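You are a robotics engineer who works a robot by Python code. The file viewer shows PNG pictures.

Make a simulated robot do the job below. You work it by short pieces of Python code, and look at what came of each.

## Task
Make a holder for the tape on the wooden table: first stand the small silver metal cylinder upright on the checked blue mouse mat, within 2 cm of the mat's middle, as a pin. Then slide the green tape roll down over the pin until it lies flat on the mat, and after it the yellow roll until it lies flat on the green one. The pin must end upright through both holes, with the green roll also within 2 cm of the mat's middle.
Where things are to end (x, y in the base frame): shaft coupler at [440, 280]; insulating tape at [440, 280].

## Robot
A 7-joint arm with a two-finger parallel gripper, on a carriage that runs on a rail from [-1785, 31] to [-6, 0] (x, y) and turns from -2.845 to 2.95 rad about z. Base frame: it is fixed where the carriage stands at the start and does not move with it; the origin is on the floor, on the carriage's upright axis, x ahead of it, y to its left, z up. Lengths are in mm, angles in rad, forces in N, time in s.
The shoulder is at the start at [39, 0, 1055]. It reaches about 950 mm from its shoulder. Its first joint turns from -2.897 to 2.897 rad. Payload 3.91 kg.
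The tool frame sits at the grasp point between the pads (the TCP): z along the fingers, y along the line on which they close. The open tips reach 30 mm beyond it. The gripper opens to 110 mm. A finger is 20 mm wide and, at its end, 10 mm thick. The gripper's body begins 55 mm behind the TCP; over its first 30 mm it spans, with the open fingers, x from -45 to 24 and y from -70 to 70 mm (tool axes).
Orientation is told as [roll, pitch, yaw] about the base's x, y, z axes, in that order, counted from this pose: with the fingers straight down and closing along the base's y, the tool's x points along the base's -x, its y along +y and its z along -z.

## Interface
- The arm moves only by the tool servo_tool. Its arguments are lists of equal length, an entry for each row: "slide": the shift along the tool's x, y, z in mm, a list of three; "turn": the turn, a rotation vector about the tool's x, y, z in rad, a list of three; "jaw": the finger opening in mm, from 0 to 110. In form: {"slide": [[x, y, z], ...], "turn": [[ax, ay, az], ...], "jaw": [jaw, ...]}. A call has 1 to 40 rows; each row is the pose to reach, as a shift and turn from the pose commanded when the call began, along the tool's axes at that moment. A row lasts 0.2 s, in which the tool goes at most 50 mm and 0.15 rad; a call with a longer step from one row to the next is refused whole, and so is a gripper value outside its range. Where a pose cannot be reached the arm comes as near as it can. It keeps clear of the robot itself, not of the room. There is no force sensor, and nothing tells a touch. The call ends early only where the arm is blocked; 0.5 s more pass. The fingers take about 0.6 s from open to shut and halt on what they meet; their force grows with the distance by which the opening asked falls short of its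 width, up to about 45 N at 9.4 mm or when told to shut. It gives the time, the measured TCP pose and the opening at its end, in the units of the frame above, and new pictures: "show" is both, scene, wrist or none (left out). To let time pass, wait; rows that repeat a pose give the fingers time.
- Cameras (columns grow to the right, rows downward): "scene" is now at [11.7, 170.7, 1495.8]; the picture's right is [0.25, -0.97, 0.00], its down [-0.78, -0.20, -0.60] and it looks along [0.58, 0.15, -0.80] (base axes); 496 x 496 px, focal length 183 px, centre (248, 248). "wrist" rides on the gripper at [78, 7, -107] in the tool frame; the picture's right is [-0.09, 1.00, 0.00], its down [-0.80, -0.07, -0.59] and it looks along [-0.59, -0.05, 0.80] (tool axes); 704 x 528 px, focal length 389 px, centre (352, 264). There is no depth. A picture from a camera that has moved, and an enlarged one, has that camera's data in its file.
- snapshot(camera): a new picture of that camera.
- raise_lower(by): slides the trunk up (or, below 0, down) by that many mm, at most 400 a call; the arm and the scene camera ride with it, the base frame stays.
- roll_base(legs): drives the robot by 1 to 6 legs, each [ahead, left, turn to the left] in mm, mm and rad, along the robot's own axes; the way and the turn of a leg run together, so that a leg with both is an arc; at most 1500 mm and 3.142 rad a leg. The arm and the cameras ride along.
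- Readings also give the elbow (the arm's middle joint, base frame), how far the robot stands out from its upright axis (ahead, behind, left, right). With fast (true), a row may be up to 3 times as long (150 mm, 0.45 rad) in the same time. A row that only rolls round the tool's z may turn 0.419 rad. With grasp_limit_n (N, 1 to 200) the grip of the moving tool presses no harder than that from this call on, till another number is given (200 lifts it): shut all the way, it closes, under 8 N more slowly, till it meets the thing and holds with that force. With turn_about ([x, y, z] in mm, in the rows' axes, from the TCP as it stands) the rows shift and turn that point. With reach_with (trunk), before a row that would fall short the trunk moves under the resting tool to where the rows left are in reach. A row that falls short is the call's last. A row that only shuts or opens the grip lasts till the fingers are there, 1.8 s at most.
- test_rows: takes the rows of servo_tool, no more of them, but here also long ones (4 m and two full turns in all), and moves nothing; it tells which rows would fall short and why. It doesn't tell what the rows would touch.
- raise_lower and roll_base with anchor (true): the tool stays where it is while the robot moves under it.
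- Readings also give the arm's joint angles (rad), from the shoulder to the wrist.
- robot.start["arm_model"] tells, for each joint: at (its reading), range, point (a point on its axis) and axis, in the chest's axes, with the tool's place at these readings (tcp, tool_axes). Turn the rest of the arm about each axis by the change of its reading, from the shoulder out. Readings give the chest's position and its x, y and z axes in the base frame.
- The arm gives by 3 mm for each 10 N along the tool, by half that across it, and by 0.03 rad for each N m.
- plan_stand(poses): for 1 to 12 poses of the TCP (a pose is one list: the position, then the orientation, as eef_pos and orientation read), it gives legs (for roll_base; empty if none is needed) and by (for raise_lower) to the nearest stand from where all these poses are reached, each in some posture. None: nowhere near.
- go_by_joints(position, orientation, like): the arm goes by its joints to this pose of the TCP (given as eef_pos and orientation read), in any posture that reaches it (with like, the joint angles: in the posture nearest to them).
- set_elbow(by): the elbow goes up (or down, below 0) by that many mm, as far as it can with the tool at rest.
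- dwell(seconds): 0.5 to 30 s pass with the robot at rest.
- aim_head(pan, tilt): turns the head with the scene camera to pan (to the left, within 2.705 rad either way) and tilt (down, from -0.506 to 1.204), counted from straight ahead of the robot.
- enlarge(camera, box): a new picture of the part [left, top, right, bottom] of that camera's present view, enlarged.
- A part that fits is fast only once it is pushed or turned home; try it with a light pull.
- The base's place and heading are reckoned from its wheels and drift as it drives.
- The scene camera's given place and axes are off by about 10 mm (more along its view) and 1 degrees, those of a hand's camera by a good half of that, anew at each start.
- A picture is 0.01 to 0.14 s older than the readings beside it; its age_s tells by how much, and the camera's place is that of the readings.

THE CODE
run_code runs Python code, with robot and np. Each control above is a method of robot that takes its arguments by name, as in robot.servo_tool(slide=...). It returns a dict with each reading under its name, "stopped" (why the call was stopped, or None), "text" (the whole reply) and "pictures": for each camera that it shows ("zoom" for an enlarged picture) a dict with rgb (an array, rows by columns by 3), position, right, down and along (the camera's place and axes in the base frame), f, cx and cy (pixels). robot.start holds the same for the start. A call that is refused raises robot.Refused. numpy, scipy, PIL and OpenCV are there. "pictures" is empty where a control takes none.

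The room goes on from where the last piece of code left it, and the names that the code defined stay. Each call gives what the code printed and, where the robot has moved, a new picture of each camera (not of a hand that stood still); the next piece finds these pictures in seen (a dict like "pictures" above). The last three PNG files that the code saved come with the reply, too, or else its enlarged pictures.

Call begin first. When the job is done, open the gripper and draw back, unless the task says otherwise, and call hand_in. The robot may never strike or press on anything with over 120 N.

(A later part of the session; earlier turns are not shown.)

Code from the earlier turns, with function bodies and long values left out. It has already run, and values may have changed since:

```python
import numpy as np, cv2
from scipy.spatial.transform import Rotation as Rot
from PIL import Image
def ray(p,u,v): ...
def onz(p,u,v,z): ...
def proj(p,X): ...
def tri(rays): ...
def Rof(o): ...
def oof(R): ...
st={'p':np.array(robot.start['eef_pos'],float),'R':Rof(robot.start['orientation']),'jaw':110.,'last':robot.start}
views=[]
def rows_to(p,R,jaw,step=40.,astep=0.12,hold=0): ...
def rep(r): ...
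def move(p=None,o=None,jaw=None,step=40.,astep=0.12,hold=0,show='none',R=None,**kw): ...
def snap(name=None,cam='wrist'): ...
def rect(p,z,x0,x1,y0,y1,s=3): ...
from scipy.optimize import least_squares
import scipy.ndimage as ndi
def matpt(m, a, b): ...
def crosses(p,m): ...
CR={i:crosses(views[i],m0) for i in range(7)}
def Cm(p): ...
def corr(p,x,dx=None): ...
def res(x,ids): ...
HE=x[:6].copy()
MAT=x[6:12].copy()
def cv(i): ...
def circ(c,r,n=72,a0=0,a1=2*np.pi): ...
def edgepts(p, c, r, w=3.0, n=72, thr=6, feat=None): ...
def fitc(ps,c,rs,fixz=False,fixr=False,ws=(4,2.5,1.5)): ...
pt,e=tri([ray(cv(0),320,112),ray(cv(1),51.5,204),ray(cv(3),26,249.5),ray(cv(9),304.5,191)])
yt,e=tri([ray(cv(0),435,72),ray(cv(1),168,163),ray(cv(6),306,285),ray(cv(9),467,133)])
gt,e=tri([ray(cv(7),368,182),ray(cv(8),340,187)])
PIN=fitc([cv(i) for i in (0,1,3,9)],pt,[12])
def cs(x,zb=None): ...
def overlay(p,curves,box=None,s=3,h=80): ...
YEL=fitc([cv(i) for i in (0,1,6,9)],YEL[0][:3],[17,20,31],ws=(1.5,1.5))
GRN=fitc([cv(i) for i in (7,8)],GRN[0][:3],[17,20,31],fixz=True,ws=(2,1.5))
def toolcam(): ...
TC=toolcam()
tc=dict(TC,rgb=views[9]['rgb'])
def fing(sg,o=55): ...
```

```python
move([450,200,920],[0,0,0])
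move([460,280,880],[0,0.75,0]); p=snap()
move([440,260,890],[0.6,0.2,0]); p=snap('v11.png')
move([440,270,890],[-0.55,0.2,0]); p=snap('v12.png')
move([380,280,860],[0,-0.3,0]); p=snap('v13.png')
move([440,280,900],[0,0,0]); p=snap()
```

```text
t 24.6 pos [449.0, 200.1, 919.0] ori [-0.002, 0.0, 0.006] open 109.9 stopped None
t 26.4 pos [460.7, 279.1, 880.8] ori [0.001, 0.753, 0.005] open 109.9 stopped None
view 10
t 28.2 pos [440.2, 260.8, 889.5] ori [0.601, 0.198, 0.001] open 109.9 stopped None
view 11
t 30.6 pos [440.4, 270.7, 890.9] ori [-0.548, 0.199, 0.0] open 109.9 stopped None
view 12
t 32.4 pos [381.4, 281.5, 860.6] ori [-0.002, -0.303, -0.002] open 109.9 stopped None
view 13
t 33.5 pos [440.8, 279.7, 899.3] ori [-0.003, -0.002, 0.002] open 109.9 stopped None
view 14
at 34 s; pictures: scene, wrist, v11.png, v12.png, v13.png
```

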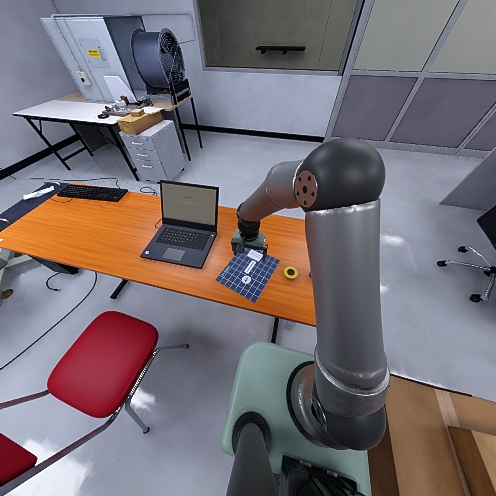

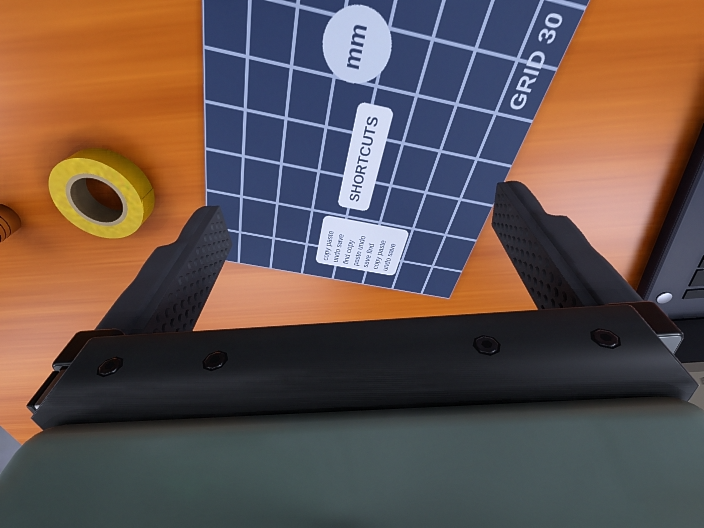

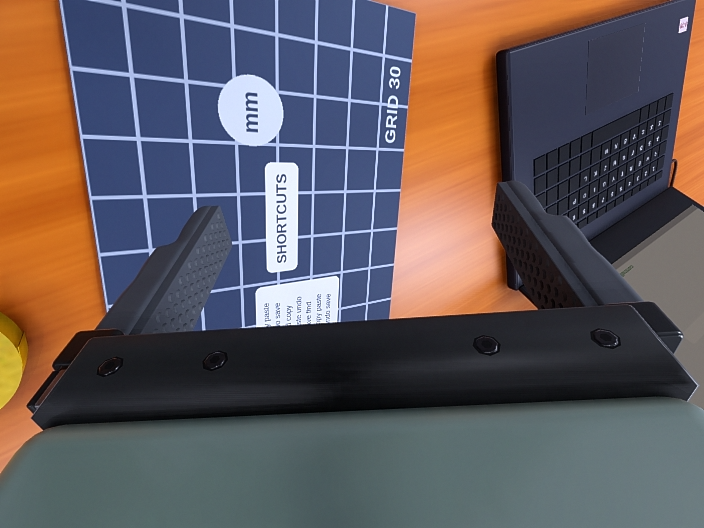

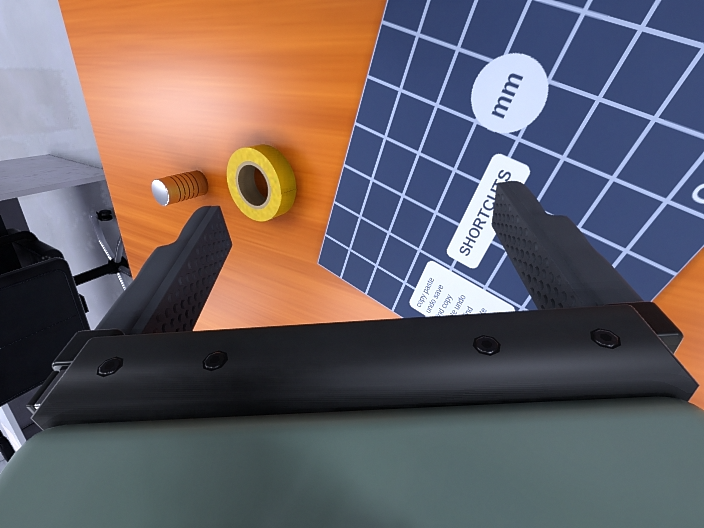

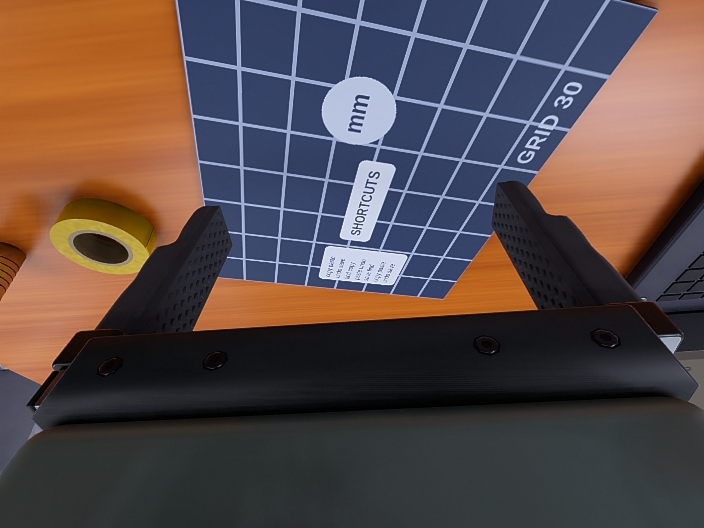

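```python
for i in range(10,15):
    CR[i]=crosses(cv(i),MAT);c=CR[i]
    H,_=cv2.findHomography(c[:,:2],c[:,2:],0)
    e=cv2.perspectiveTransform(c[None,:,:2],H)[0]-c[:,2:]
    print(i,len(c),np.sqrt((e**2).mean()).round(3),np.abs(e).max().round(2))
ids=sorted(CR)
sol=least_squares(res,np.r_[HE,MAT,np.zeros(6*len(ids))],args=(ids,),x_scale='jac')
x=sol.x;cov=np.linalg.inv(sol.jac.T@sol.jac)
print(x[:12].round(4));print(np.sqrt(np.diag(cov))[:12].round(4));print(x[12:].reshape(-1,6).round(4));print(np.sqrt((sol.fun**2).mean()))
HE=x[:6].copy();MAT=x[6:12].copy()
TC=toolcam();print(TC)
for uv,y in (((220,206),-55),((232.25,244.75),-55),((497.25,183),55),((491.75,224),55)):
    o,d=ray(TC,*uv);print((o+d*(y-o[1])/d[1]).round(1),onz(TC,*uv,30).round(1))
PIN=fitc([cv(i) for i in (0,1,3,9,12)],PIN[0][:3]+[0,0,MAT[2]-755.8],[12.2]);print(PIN)
YEL=fitc([cv(i) for i in (0,1,6,9,12,14)],YEL[0][:3]+[0,0,MAT[2]-755.8],[17.1,20.3,31],ws=(2.5,2,1.5));print(YEL)
GRN=fitc([cv(i) for i in (7,8)],[*GRN[0][:2],YEL[0][2]],[17.1,20.3,31],fixz=True,ws=(2.5,2,1.5));print(GRN)
```

```text
10 24 0.111 0.23
11 27 0.13 0.29
12 22 0.117 0.26
13 33 0.119 0.38
14 26 0.107 0.22
[ -0.2673   2.9753  -5.8021   0.008   -0.0107  -0.0005 444.0269 284.7756 754.114   -0.2971 249.7037 209.8931]
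[0.3724 0.4495 0.6958 0.0006 0.001  0.0014 0.3501 0.3547 0.6564 0.0015 0.6535 0.551 ]
[[ 1.172   0.5007 -0.342   0.0002 -0.0019  0.0002]
 [ 0.0164 -0.2688 -0.4192 -0.0006  0.0013 -0.0001]
 [ 0.1958  0.684  -1.1773  0.0013  0.0004  0.0018]
 [ 0.9712 -0.8395  0.1083 -0.      0.0005 -0.0018]
 [-0.2055 -0.3517  0.9738  0.0018  0.0004  0.    ]
 [ 0.1635 -0.3706 -0.1408 -0.0002  0.     -0.0009]
 [-0.3147 -0.3001  0.3513 -0.0008  0.0009  0.    ]
 [-0.4021 -0.01   -0.6846  0.0003  0.0002  0.001 ]
 [-0.2127  0.1218  0.4202 -0.0029 -0.0029 -0.0005]
 [-0.7574  0.312   1.0942 -0.0004  0.0008 -0.0007]
 [-0.6668 -0.2913  0.2805  0.0004  0.0011  0.0002]
 [ 0.0405  0.8138 -0.4644  0.0011  0.0015 -0.0011]]
0.6163081987088733
{'position': array([  78.60232819,    6.97508113, -113.60778406]), 'right': array([-0.09393956,  0.99553828,  0.00888205]), 'down': array([-0.80571458, -0.0707811 , -0.58805956]), 'along': array([-0.58480713, -0.06239845,  0.80876885]), 'f': 388.6, 'cx': 352.0, 'cy': 264.0}
[  9.9 -55.   28.4] [  9.1 -55.7  30. ]
[ -8.8 -55.   27.9] [-10.1 -55.9  30. ]
[11.7 55.  24.7] [ 9.2 56.8 30. ]
[-6.3 55.  24.7] [-9.6 56.8 30. ]
(array([483.86761058,   1.30992195, 794.92490938,  12.34653299]), 0.42384784267953535, 291)
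(array([468.54067392,  95.68431639, 769.60049315,  17.168425  ,  20.26028051,  30.99964931]), 0.20644254462668954, 1006)
(array([763.11768618, -38.75744866, 769.60054743,  17.23484571,  20.40339929,  30.94295895]), 0.18330531897444402, 432)
at 34 s; pictures: none, as the robot has not moved
```

```python
move([483,1.3,900],[0,0,0],jaw=50)
move([483,1.3,845],[0,0,0],step=25,hold=1); p=snap()
q=cv(p)
f=fitc([q],[483,1.3,795.5],[12.25],fixz=True);print(f)
f=fitc([cv(i) for i in (0,1,3,9,len(views)-1)],[483,1.3,795.5],[12.25]);print(f)
Image.fromarray(np.hstack([overlay(cv(i),cs(f[0],751),h=60,s=4) for i in (3,12,len(views)-1)])).save('o.png')
```

```text
t 35.7 pos [483.8, 2.7, 899.8] ori [-0.002, -0.002, 0.002] open 49.6 stopped None
t 36.8 pos [484.0, 2.6, 844.5] ori [-0.002, 0.0, 0.0] open 49.6 stopped None
view 15
(array([483.94205421,   0.94852859, 795.50000006,  12.15735561]), 0.11404205640103449, 73)
(array([483.61315811,   1.35625177, 795.55433007,  12.25732015]), 0.3356547935051868, 287)
at 37 s; pictures: scene, wrist, o.png
```

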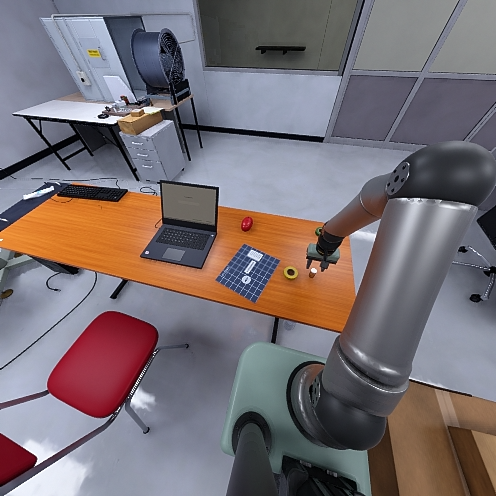

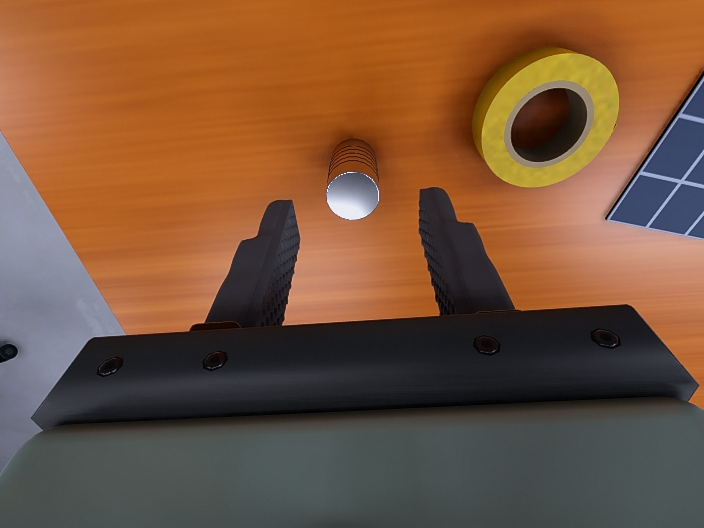

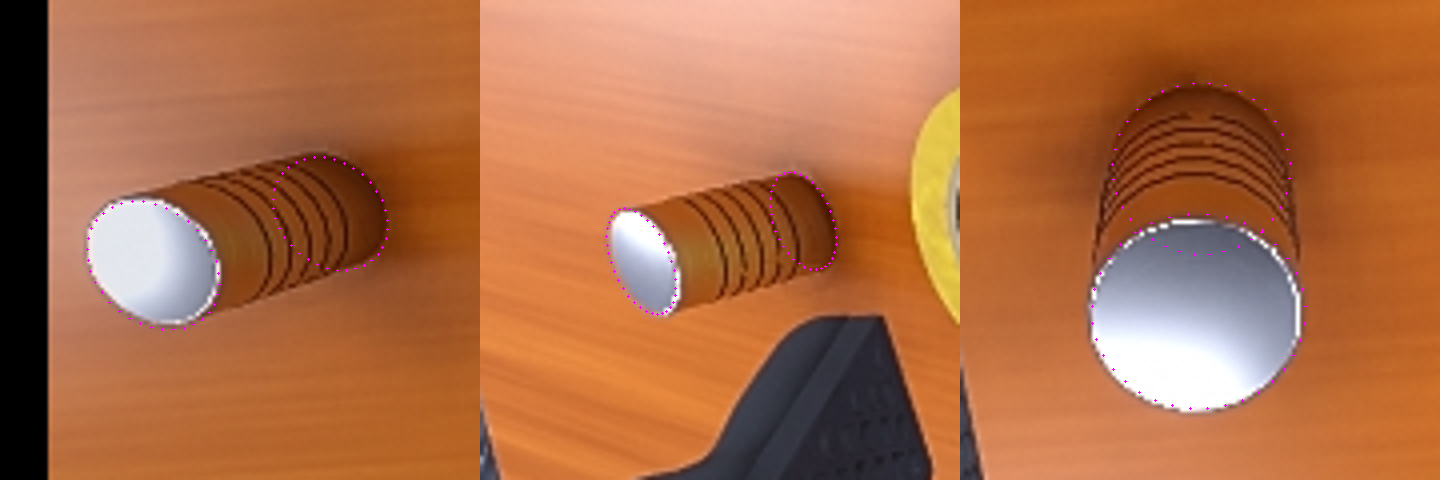

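```python
def tview(p): return dict(TC,rgb=p['rgb'])
print('tool',fitc([tview(p)],[0,-1,49.3],[12.2],fixz=True))
move([483.3,0.6,795],step=12,hold=1); p=snap()
print('tool',fitc([tview(p)],[0,0,-0.5],[12.2],fixz=True))
print('tool',fitc([tview(p)],[0,0,-0.5],[12.2],fixr=True))
```

```text
tool (array([-0.96264559, -1.60410944, 49.29999994, 12.13738033]), 0.11717290919072276, 73)
t 38.2 pos [483.4, 1.9, 794.4] ori [-0.002, -0.002, 0.002] open 49.6 stopped None
view 16
tool (array([-0.13918347, -0.33728513, -0.50000013, 12.00750308]), 0.10555848227295872, 72)
tool (array([-1.40533918, -0.45498498,  1.31247213, 12.19999873]), 0.10388483524151937, 72)
at 38 s; pictures: scene, wrist
```

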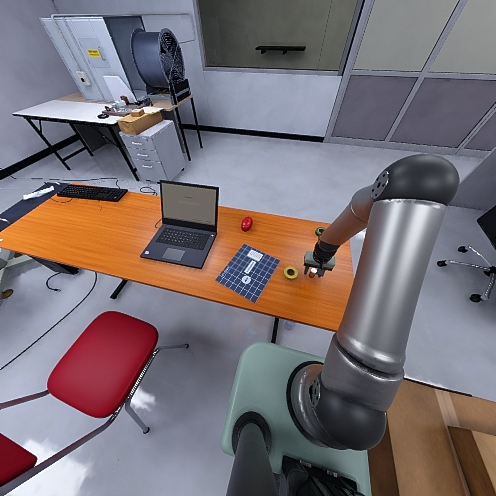

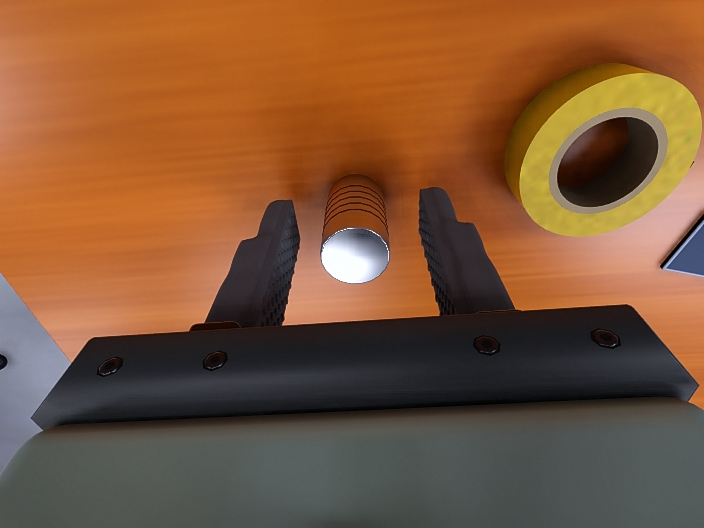

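```python
move(jaw=32,hold=1)
move(jaw=0,hold=3,grasp_limit_n=20); p=snap('a.png')
print('tool',fitc([tview(p)],[0,0,0.5],[12.1],fixz=True))
move([483.3,0.6,850],step=15); p=snap()
print('tool',fitc([tview(p)],[0,0,0.5],[12.1],fixz=True))
```

```text
t 39.0 pos [483.3, 1.9, 794.4] ori [-0.002, -0.002, 0.002] open 31.6 stopped None
t 40.4 pos [483.3, 1.9, 794.5] ori [-0.002, -0.002, 0.002] open 24.1 stopped None
view 17
tool (array([-1.04529586,  0.65920425,  0.49999977, 12.13629255]), 0.13547291725157873, 70)
t 41.6 pos [483.4, 0.5, 849.4] ori [-0.002, -0.002, 0.002] open 24.1 stopped None
view 18
tool (array([-1.10668914,  0.59516869,  0.49999973, 12.09764814]), 0.19844547825528114, 72)
at 42 s; pictures: scene, wrist, a.png
```

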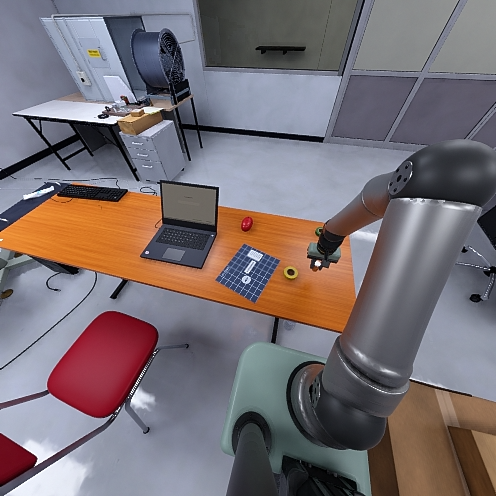

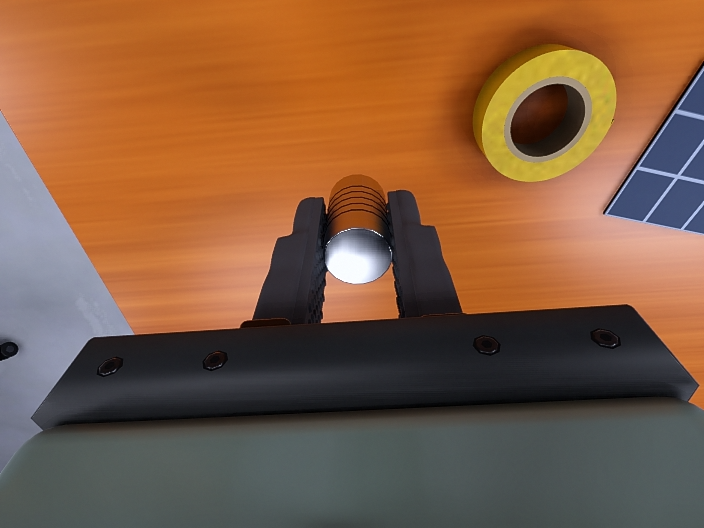

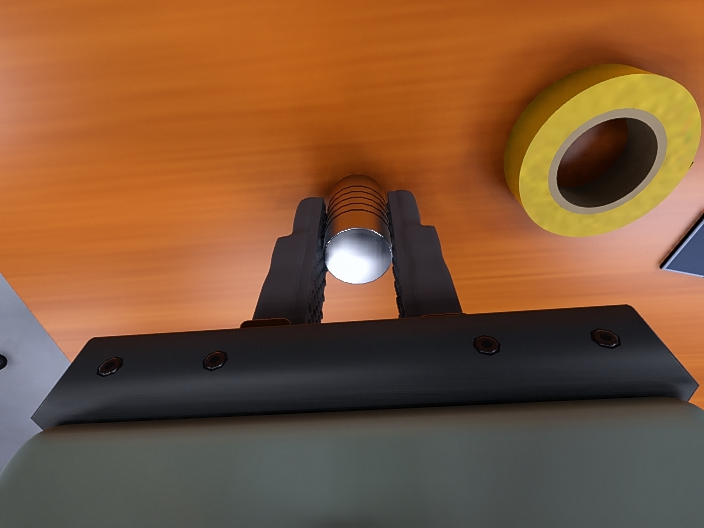

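```python
move([442,282.5,850],step=30)
move([442,282.5,804],step=12,hold=1); p=snap()
print('tool',fitc([tview(p)],[-1,0.6,0.5],[12.1],fixz=True))
# mat plane in the tool frame from this view
c=crosses(cv(p),MAT);print(len(c))
def matintool(p,c=None):
    if c is None: c=crosses(cv(p),MAT)
    obj=matpt(MAT,c[:,0],c[:,1])
    def f(x):
        R=Rot.from_rotvec(x[3:]).as_matrix()@p['R']
        return (proj(TC,(obj-x[:3])@R)-c[:,2:]).ravel()
    s=least_squares(f,np.r_[p['eef'],0,0,0],loss='soft_l1',f_scale=0.3)
    R=Rot.from_rotvec(s.x[3:]).as_matrix()@p['R']
    return s.x[:3],R,float(np.sqrt((s.fun**2).mean())),len(c)
e=matintool(p,c);print(e[0],oof(e[1]),e[2:])
```

```text
t 44.1 pos [441.6, 283.6, 849.5] ori [-0.003, -0.002, 0.0] open 24.1 stopped None
t 45.2 pos [440.7, 283.2, 804.3] ori [-0.002, -0.002, 0.0] open 24.1 stopped None
view 19
tool (array([-1.19127776,  0.6931701 ,  0.49999973, 12.1606933 ]), 0.17183280245973798, 61)
16
[441.3729224  282.3054898  804.23105959] [-0.00230815  0.00033407 -0.00006308] (0.15196597302590847, 16)
at 45 s; pictures: scene, wrist
```

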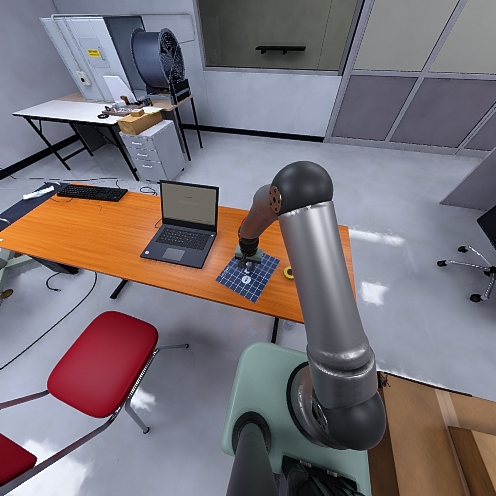

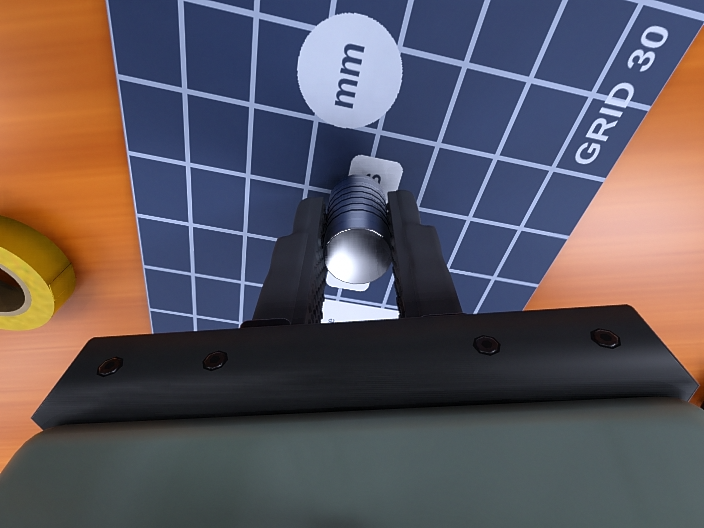

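```python
for z in (800,798.5,797.2,796):
    move([442,282.5,z],step=2,hold=1); p=snap()
    e=matintool(p);f=fitc([tview(p)],[-1,0.6,0.5],[12.1],fixz=True)
    print(z,e[0].round(2),oof(e[1]).round(4),f[0].round(2))
```

```text
t 45.8 pos [441.6, 282.8, 800.6] ori [-0.002, -0.002, 0.002] open 24.1 stopped None
view 20
800 [442.   282.54 800.72] [-0.0019 -0.0008  0.0003] [-1.21  0.6   0.5  12.13]
t 46.3 pos [441.6, 281.7, 798.6] ori [-0.002, -0.002, 0.002] open 24.1 stopped None
view 21
798.5 [441.41 282.3  799.29] [-0.0023 -0.0009  0.0002] [-1.22  0.62  0.5  12.13]
t 46.9 pos [440.8, 282.8, 798.4] ori [-0.002, -0.002, 0.002] open 24.1 stopped None
view 22
797.2 [441.49 282.3  798.05] [-0.0023 -0.0011  0.0002] [-1.2   0.71  0.5  12.18]
t 47.3 pos [440.8, 282.8, 798.3] ori [-0.002, -0.002, 0.002] open 24.1 stopped None
view 23
796 [441.41 282.24 797.79] [-0.0016 -0.0015  0.0003] [-1.19  0.65  0.5  12.16]
at 47 s; pictures: scene, wrist
```

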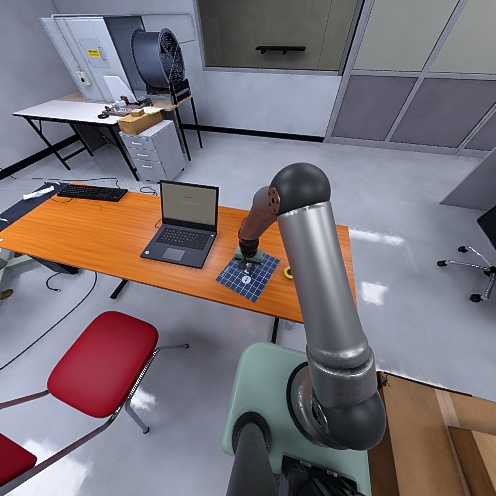

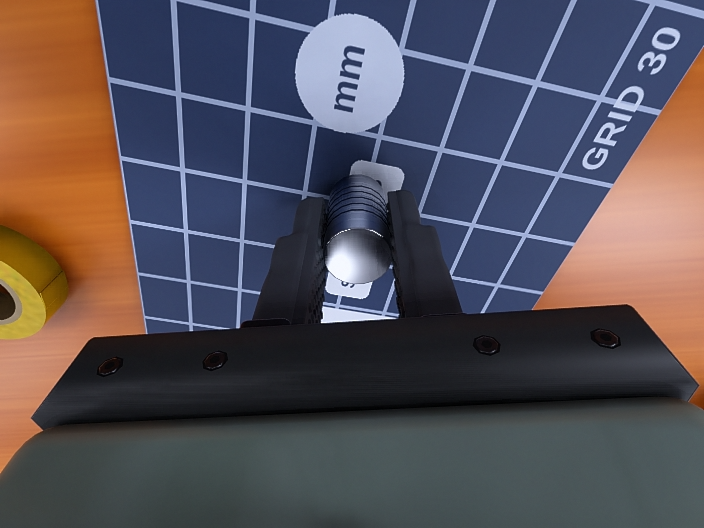

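```python
move([442,282.5,797],hold=1)
move(jaw=30,hold=2)
move(jaw=55,hold=2); p=snap()
e=matintool(p);f=fitc([tview(p)],[-1,0.6,0.5],[12.1],fixz=True);print(e[0],f[0],e[0]+e[1]@f[0][:3])
move([442,282.5,860],step=15,hold=1); p=snap()
def camfrom(e,p):
    pos,R=e[0],e[1]
    return dict(position=pos+R@TC['position'],right=R@TC['right'],down=R@TC['down'],along=R@TC['along'],f=TC['f'],cx=352.,cy=264.,rgb=p['rgb'])
e=matintool(p);q=camfrom(e,p);print(e[0],e[2:])
print(fitc([q],[442.6,283,798],[12.1],fixz=True))
```

```text
t 47.8 pos [440.8, 282.8, 798.4] ori [-0.002, -0.002, 0.002] open 24.1 stopped None
t 48.8 pos [440.8, 282.8, 798.4] ori [-0.002, -0.002, 0.0] open 30.3 stopped None
t 49.8 pos [440.8, 282.8, 798.4] ori [-0.002, -0.002, 0.0] open 55.5 stopped None
view 24
[441.43329676 282.2563417  797.8743164 ] [-1.08733161  0.44213707  0.49999983 12.20070789] [442.52116115 282.69818221 797.37521413]
t 51.2 pos [442.6, 284.0, 859.9] ori [-0.002, -0.002, 0.002] open 55.5 stopped None
view 25
[441.61596829 283.18862564 860.7078107 ] (0.14131078349220738, 19)
(array([441.92155112, 282.65797229, 798.0000001 ,  12.25699159]), 0.10879260345743091, 67)
at 51 s; pictures: scene, wrist
```

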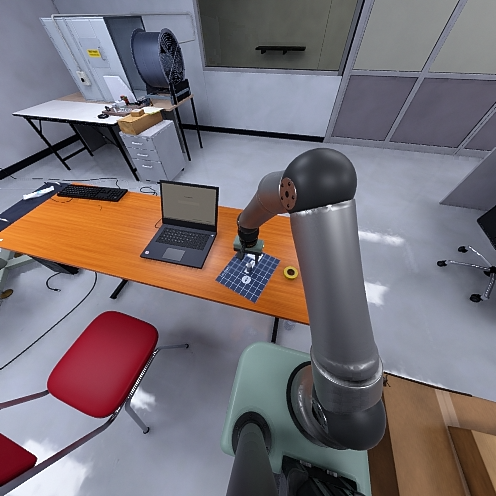

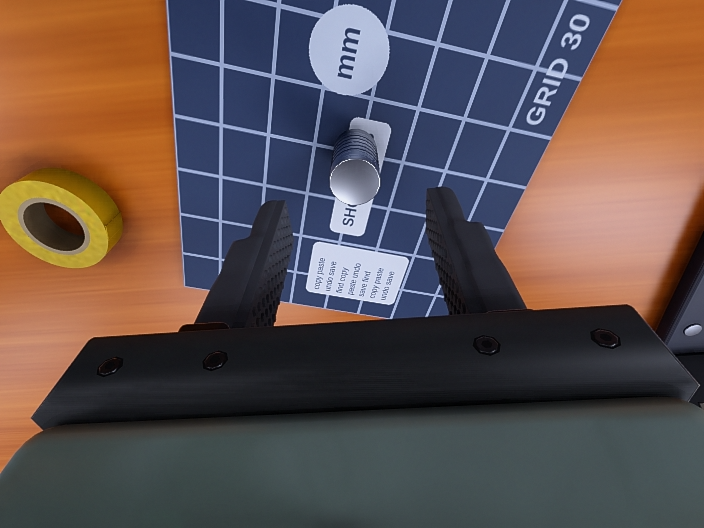

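```python
PINXY=np.array([442.3,282.7])
move([442,282.5,890],jaw=86)
move([763,-39,880])
move([763,-39,825],step=20,hold=1); p=snap()
print('base',fitc([cv(p)],GRN[0][:3],GRN[0][3:],fixz=True,ws=(3,2,1.5)))
print('tool',fitc([tview(p)],[0,0,55.4],GRN[0][3:],fixr=True,ws=(3,2,1.5)))
print(st['last']['text'])
```

```text
t 52.1 pos [442.1, 281.7, 890.6] ori [-0.002, -0.002, 0.002] open 86.0 stopped None
t 55.0 pos [763.3, -39.1, 881.2] ori [-0.001, 0.0, -0.001] open 86.0 stopped None
t 56.2 pos [762.2, -39.6, 825.4] ori [-0.003, -0.002, -0.001] open 86.0 stopped None
view 26
base (array([763.3982514 , -37.79791418, 769.6005475 ,  17.29774623,  20.44095954,  31.05261467]), 0.008233828155958633, 216)
tool (array([ 0.08818235, -0.21377905, 55.41708308, 17.23485045, 20.40337916, 30.94296912]), 0.0033582929798754435, 218)
time_s: 56.2
eef_pos: [762.2, -39.6, 825.4]
orientation: [-0.003, -0.002, -0.001]
opening: 86.0
joint angles: [0.075, 1.285, 0.07, 0.656, -0.073, 1.201, -0.03]
elbow: [411.1, -25.9, 1125.0]
joints allow a turn about the tool's z of: [3.142, -3.142]
trunk travel left (down, up): [-500.0, 90.0]
robot x, y, heading: [0.3, 0.9, 0.002]
stands out: [809.0, 1996.0, 261.0, 209.0]
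chest position: [-1.5, -0.2, 1054.1]
chest axes: [[1.0, 0.0, 0.0], [0.0, 1.0, 0.0], [0.0, 0.0, 1.0]]
head pan, tilt: [0.253, 0.929]
at 56 s; pictures: scene, wrist
```

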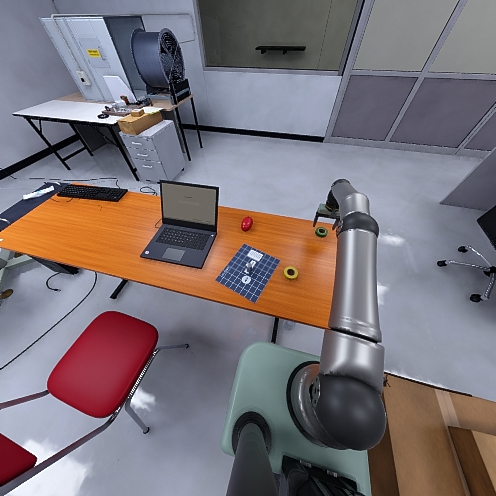

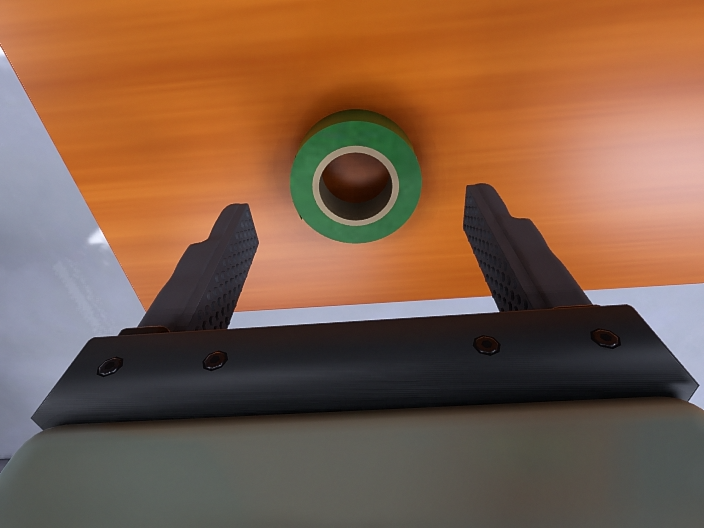

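```python
move([763,-39.4,785],step=10,hold=1); p=snap('a.png')
f=fitc([tview(p)],[0,0,15.4],GRN[0][3:],fixr=True,ws=(3,2,1.5));print('tool',f)
assert np.hypot(*f[0][:2])<3
move(jaw=69,hold=1)
move(jaw=0,hold=3,grasp_limit_n=18); p=snap()
f=fitc([tview(p)],[0,0,15.4],GRN[0][3:],fixr=True,ws=(3,2,1.5));print('tool',f)
```

```text
t 57.6 pos [762.9, -37.6, 786.4] ori [-0.003, -0.002, -0.001] open 86.0 stopped None
view 27
tool (array([ 0.04788589, -0.08193298, 15.66777423, 17.23487671, 20.40337524, 30.94295715]), 0.012226380097136058, 218)
t 58.7 pos [763.0, -37.6, 786.3] ori [-0.003, -0.002, -0.001] open 70.5 stopped None
t 60.3 pos [763.0, -37.6, 786.3] ori [-0.003, -0.002, -0.001] open 60.8 stopped None
view 28
tool (array([-0.03826411,  0.5508079 , 15.95930093, 17.23487735, 20.40337504, 30.94295683]), 0.01838838160511358, 213)
at 60 s; pictures: scene, wrist, a.png
```

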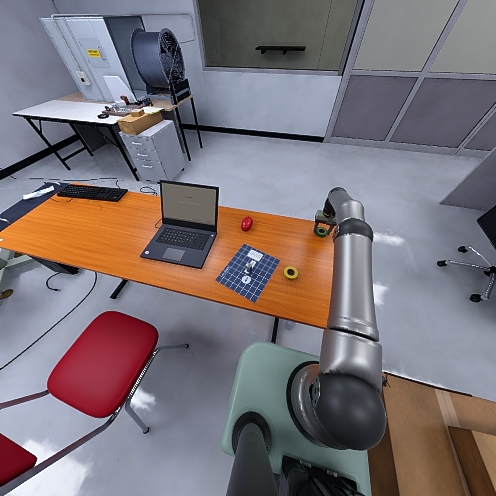

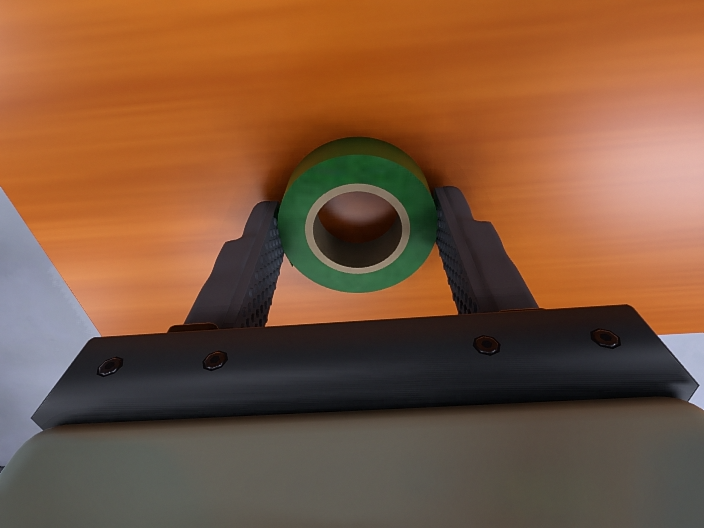

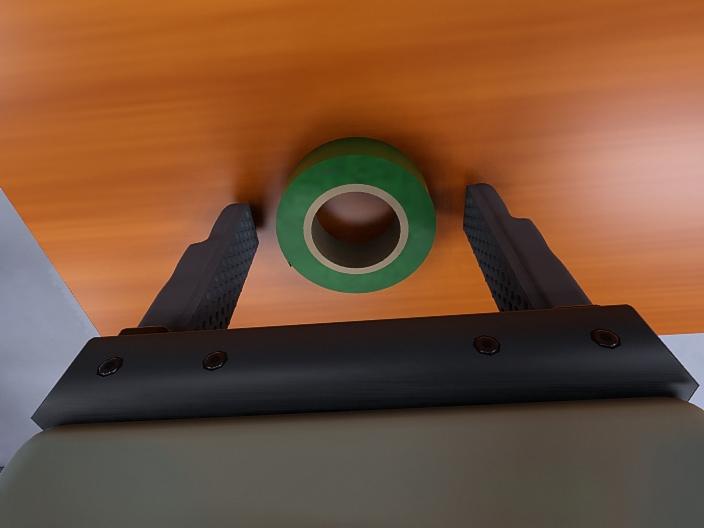

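```python
move([763,-39.4,820],step=12)
move([755,-35,875],step=25); p=snap()
f=fitc([tview(p)],[0,0.5,15.9],GRN[0][3:],fixr=True,ws=(3,2,1.5));print('tool',f)
assert 58<st['last']['opening']<63
move([442.5,281.7,875],step=30)
move([442.5,281.7,857],step=10,hold=1); p=snap()
f=fitc([tview(p)],[0,0.5,15.9],GRN[0][3:],fixr=True,ws=(3,2,1.5));print('tool',f)
e=matintool(p);print(e[0],oof(e[1]),e[2:]);print('roll top',e[0]+e[1]@f[0][:3],'pin',PINXY)
```

```text
t 61.5 pos [762.2, -38.2, 819.7] ori [-0.001, -0.003, 0.001] open 61.8 stopped None
t 62.6 pos [755.3, -34.3, 875.0] ori [-0.003, -0.001, 0.002] open 42.0 stopped None
view 29
tool (array([ 0.98357544,  0.89427611, 14.27685224, 17.23484798, 20.40340189, 30.94295516]), 0.19218138618330016, 43)
Traceback (most recent call last):
  File "code21", line 5, in <module>
    assert 58<st['last']['opening']<63
           ^^^^^^^^^^^^^^^^^^^^^^^^^^^
AssertionError
at 63 s; pictures: scene, wrist
```

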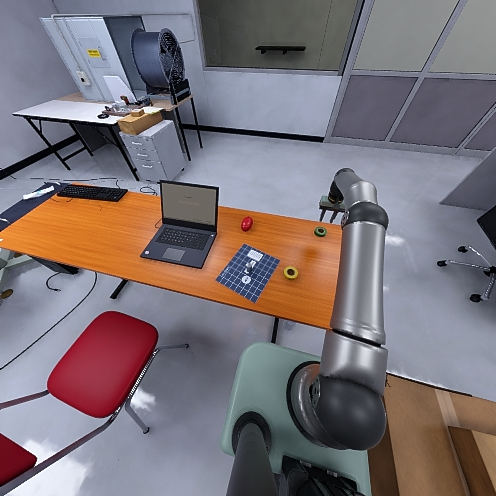

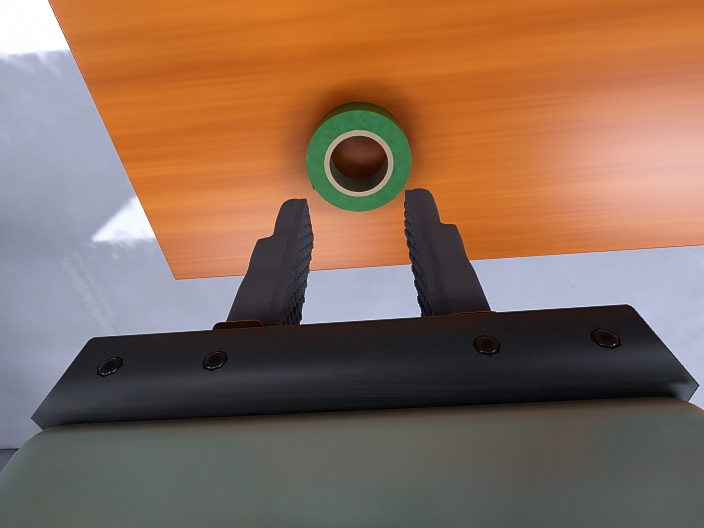

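```python
print('base',fitc([cv(p)],GRN[0][:3],GRN[0][3:],fixz=True,ws=(5,3,2,1.5)))
print(st['last']['text'])
r=robot.dwell(seconds=1.0);print(r['text'])
```

```text
base (array([763.10480353, -35.26607949, 769.60054791,  18.72624562,  18.78119584,  30.56916161]), 0.22429547278141726, 123)
time_s: 62.6
eef_pos: [755.3, -34.3, 875.0]
orientation: [-0.003, -0.001, 0.002]
opening: 42.0
joint angles: [0.07, 1.176, 0.066, 0.738, -0.07, 1.229, -0.021]
elbow: [406.3, -24.0, 1167.3]
joints allow a turn about the tool's z of: [3.316, -3.142]
trunk travel left (down, up): [-500.0, 90.0]
robot x, y, heading: [0.3, 0.9, 0.002]
stands out: [801.0, 1996.0, 261.0, 209.0]
chest position: [-1.2, -0.2, 1054.1]
chest axes: [[1.0, 0.0, -0.0002], [0.0, 1.0, 0.0], [0.0002, 0.0, 1.0]]
head pan, tilt: [0.253, 0.929]
time_s: 65.2
eef_pos: [755.0, -34.4, 875.1]
orientation: [-0.003, -0.001, 0.002]
opening: 0.0
joint angles: [0.07, 1.175, 0.066, 0.74, -0.07, 1.227, -0.021]
elbow: [406.3, -24.0, 1167.3]
trunk travel left (down, up): [-500.0, 90.0]
robot x, y, heading: [0.3, 0.9, 0.002]
stands out: [801.0, 1996.0, 261.0, 209.0]
chest position: [-1.4, -0.2, 1054.1]
chest axes: [[1.0, 0.0, 0.0], [0.0, 1.0, 0.0], [0.0, 0.0, 1.0]]
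head pan, tilt: [0.253, 0.929]
at 65 s; pictures: scene, wrist
```

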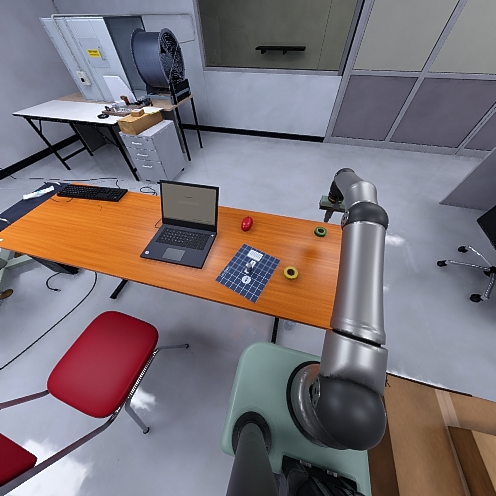

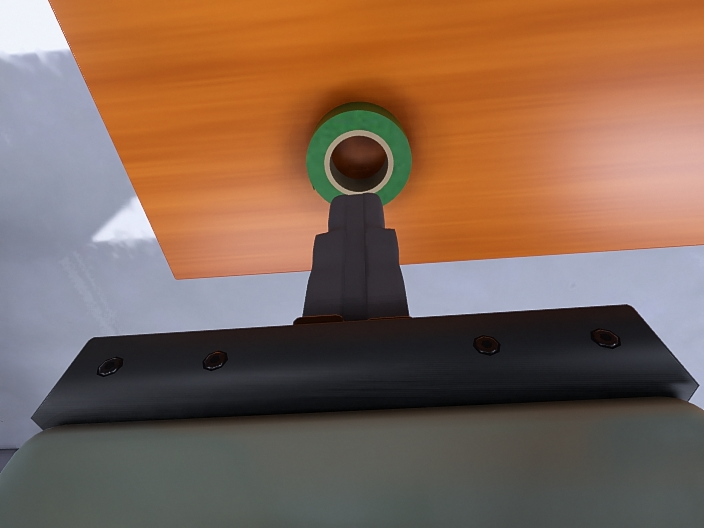

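```python
move(jaw=86,hold=3)
move([763,-37,825],step=20,hold=1); p=snap()
f=fitc([tview(p)],[0,0,55.4],GRN[0][3:],fixr=True,ws=(6,4,3,2,1.5));print('tool',f)
print('base',fitc([cv(p)],st['p']+st['R']@f[0][:3],GRN[0][3:],fixr=True,ws=(3,2,1.5)))
Image.fromarray(np.hstack([overlay(tview(p),cs(f[0],f[0][2]+18.5),h=90,s=4)])).save('o.png')
z=robot.enlarge(camera='wrist',box=[230,90,490,285])
```

```text
t 66.6 pos [755.0, -34.4, 875.1] ori [-0.003, -0.001, 0.002] open 85.3 stopped None
t 67.8 pos [762.8, -35.9, 824.2] ori [-0.003, -0.001, 0.002] open 85.3 stopped None
view 30
tool (array([-1.05607986,  3.03929806, 55.26278996, 17.23485331, 20.40337407, 30.94297098]), 0.004830826382116626, 218)
base (array([765.07269589, -33.61011373, 769.58249716,  17.23485246,  20.40337524,  30.94297065]), 0.00344840270818203, 218)
at 68 s; pictures: scene, wrist, o.png
```

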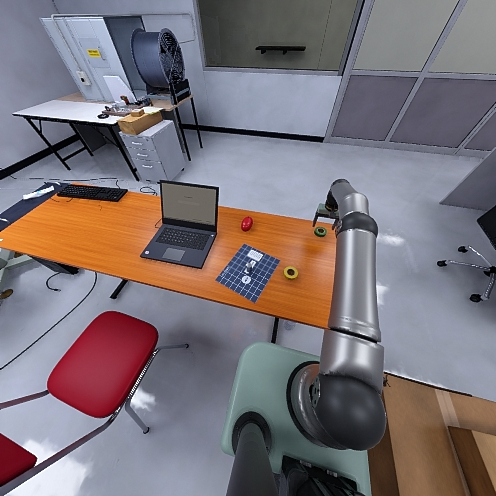

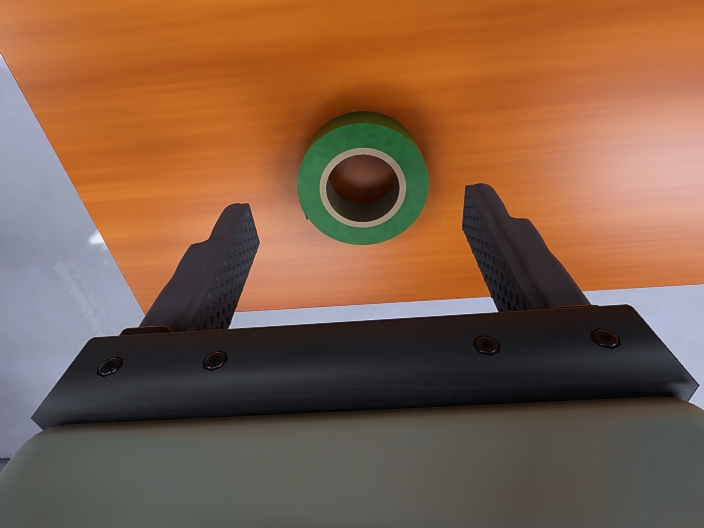

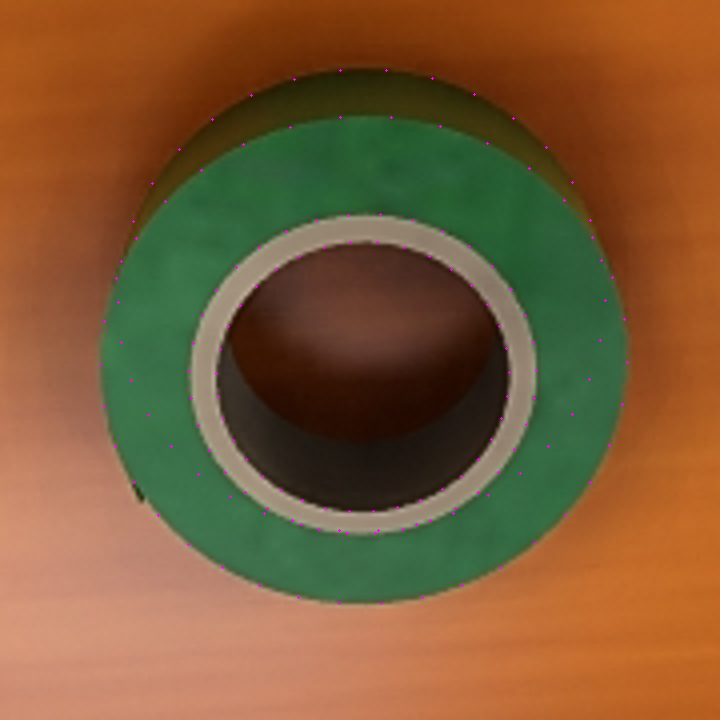

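```python
RR=GRN[0][3:].copy()
def rollfit(p,g): 
    f=fitc([tview(p)],g,RR,fixr=True,ws=(4,3,2,1.5));return f[0][:3].round(2),round(f[1],3),f[2]
move([764,-34.5,783],step=10,hold=1); p=snap()
g=rollfit(p,[0,0,13.6]);print(g)
assert np.hypot(*g[0][:2])<3
move(jaw=69,hold=1)
move(jaw=0,hold=4,grasp_limit_n=35); p=snap()
g=rollfit(p,g[0]);print(g)
move([764,-34.5,788],step=2.5,hold=1); p=snap('a.png')
g=rollfit(p,g[0]);print(g)
r=robot.dwell(seconds=2);rep(r);p=snap()
g=rollfit(p,g[0]);print(g)
move([764,-34.5,790],step=2.5,hold=1); p=snap()
g=rollfit(p,g[0]);print(g)
```

```text
t 69.4 pos [764.2, -33.1, 782.3] ori [-0.003, -0.001, 0.002] open 85.3 stopped None
view 31
(array([ 0.3 , -0.04, 13.21]), 0.006, 219)
t 70.5 pos [764.2, -33.2, 782.3] ori [-0.003, -0.001, 0.0] open 69.8 stopped None
t 72.1 pos [764.2, -33.1, 782.2] ori [-0.003, -0.001, 0.0] open 60.3 stopped None
view 32
(array([ 0.25,  0.54, 12.82]), 0.002, 218)
t 72.8 pos [763.7, -34.2, 787.5] ori [-0.003, -0.001, 0.0] open 60.3 stopped None
view 33
(array([ 0.25,  0.54, 12.83]), 0.012, 217)
t 74.8 pos [763.9, -34.2, 787.4] ori [-0.003, -0.001, 0.0] open 60.3 stopped None
view 34
(array([ 0.24,  0.54, 12.83]), 0.005, 218)
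t 75.3 pos [763.5, -34.2, 789.2] ori [-0.003, -0.001, 0.0] open 60.3 stopped None
view 35
(array([ 0.24,  0.54, 12.82]), 0.006, 218)
at 75 s; pictures: scene, wrist, a.png
```

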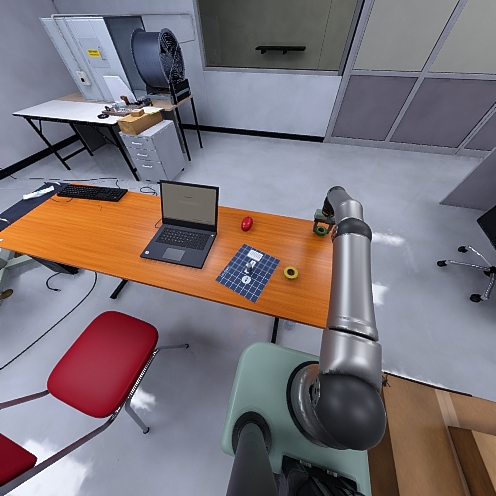

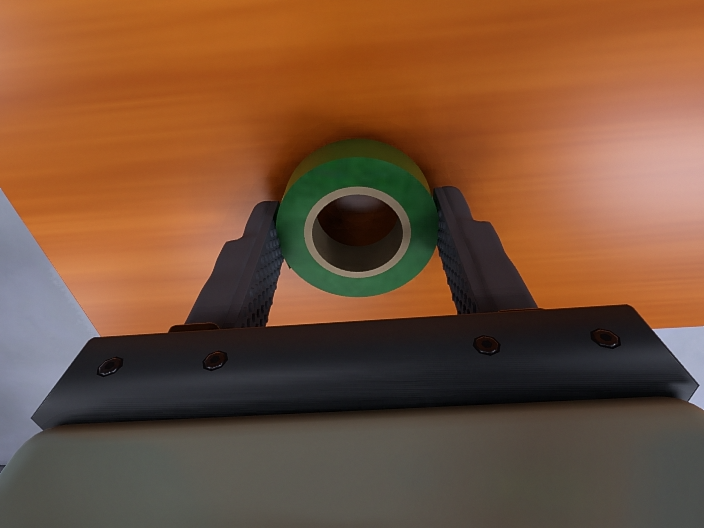

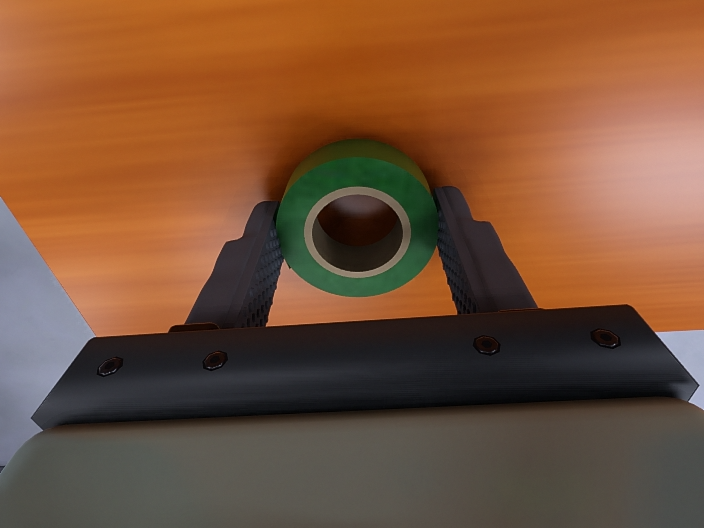

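```python
g0=g[0].copy()
def chk(g0):
    p=snap();g=rollfit(p,g0);print(g)
    assert 58<st['last']['opening']<63 and np.linalg.norm(g[0]-g0)<1.5 and g[2]>150
    return p,g
move([764,-34.5,805],step=6);chk(g0)
move([690,30,812],step=15);chk(g0)
move([590,150,815],step=20);chk(g0)
move([540,200,850],step=15);chk(g0)
move([442.5,281.7,850],step=15,hold=1);p,g=chk(g0)
e=matintool(p);print(e[0],oof(e[1]),e[2:]);print('roll top',e[0]+e[1]@g[0],'pin',PINXY)
```

```text
t 76.3 pos [762.4, -33.8, 805.5] ori [-0.003, -0.001, 0.0] open 60.3 stopped None
view 36
(array([ 0.22,  0.54, 12.85]), 0.006, 218)
t 78.1 pos [690.8, 30.8, 811.2] ori [-0.005, -0.001, 0.0] open 60.3 stopped None
view 37
(array([ 0.22,  0.54, 12.85]), 0.079, 219)
t 80.1 pos [589.5, 149.7, 815.1] ori [-0.003, -0.002, 0.0] open 60.3 stopped None
view 38
(array([ 0.23,  0.54, 12.84]), 0.088, 219)
t 81.8 pos [540.4, 200.6, 849.7] ori [-0.003, -0.002, 0.0] open 60.3 stopped None
view 39
(array([ 0.25,  0.54, 12.82]), 0.09, 214)
t 84.0 pos [442.5, 282.8, 848.5] ori [-0.003, -0.002, 0.0] open 60.3 stopped None
view 40
(array([ 0.24,  0.54, 12.82]), 0.084, 211)
[442.04818494 282.51796714 849.97393892] [-0.00541571 -0.0005004   0.00041378] (0.13740448868043614, 14)
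roll top [441.81440677 282.98843343 837.15108396] pin [442.3 282.7]
at 84 s; pictures: scene, wrist
```

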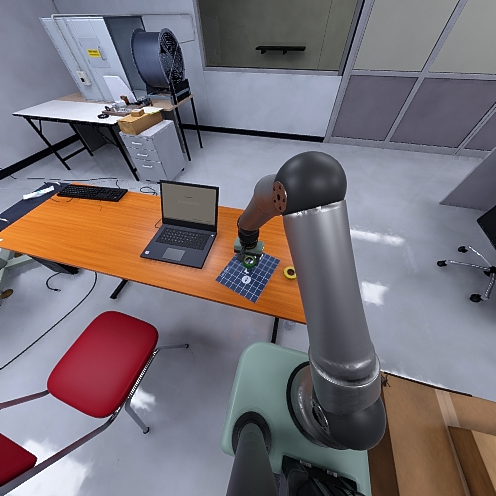

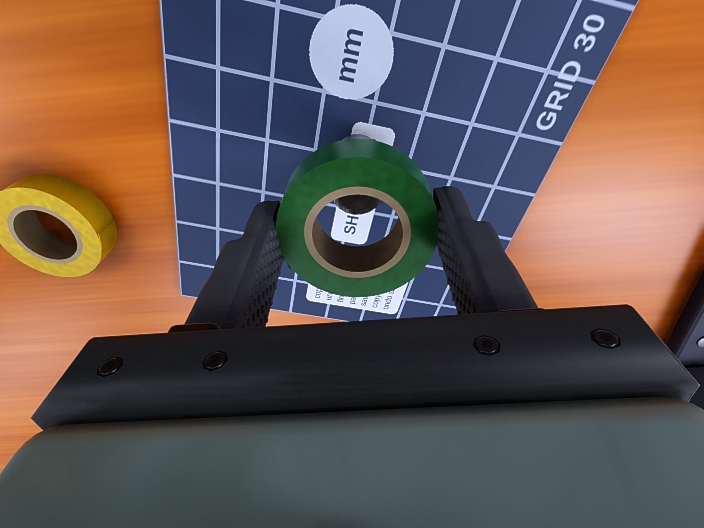

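```python
def state(g0):
    p,g=chk(g0);e=matintool(p);print('tcp',e[0].round(2),'roll top',(e[0]+e[1]@g[0]).round(2),e[2:]);return p,g,e
move([442.8,281.7,833],step=6,hold=1);p,g,e=state(g0)
Image.fromarray(overlay(camfrom(e,p),[circ([*PINXY,797.8],12.2,36)],h=100,s=4)).save('a.png')
assert np.linalg.norm((e[0]+e[1]@g[0])[:2]-PINXY)<2
move([442.8,281.7,815],step=4,hold=1);p,g,e=state(g0)
Image.fromarray(overlay(camfrom(e,p),[circ([*PINXY,797.8],12.2,36)],h=100,s=4)).save('b.png')
```

```text
t 84.9 pos [442.5, 281.7, 833.0] ori [-0.003, -0.001, 0.0] open 60.3 stopped None
view 41
(array([ 0.23,  0.54, 12.84]), 0.01, 212)
tcp [442.41 282.68 832.72] roll top [442.17 283.15 819.88] (0.15632314227254285, 12)
t 86.2 pos [443.9, 281.8, 814.0] ori [-0.003, -0.001, 0.0] open 60.3 stopped None
view 42
(array([ 0.24,  0.54, 12.83]), 0.006, 216)
tcp [443.14 281.97 815.32] roll top [442.89 282.44 802.48] (0.15567445217836634, 12)
at 86 s; pictures: scene, wrist, a.png, b.png
```

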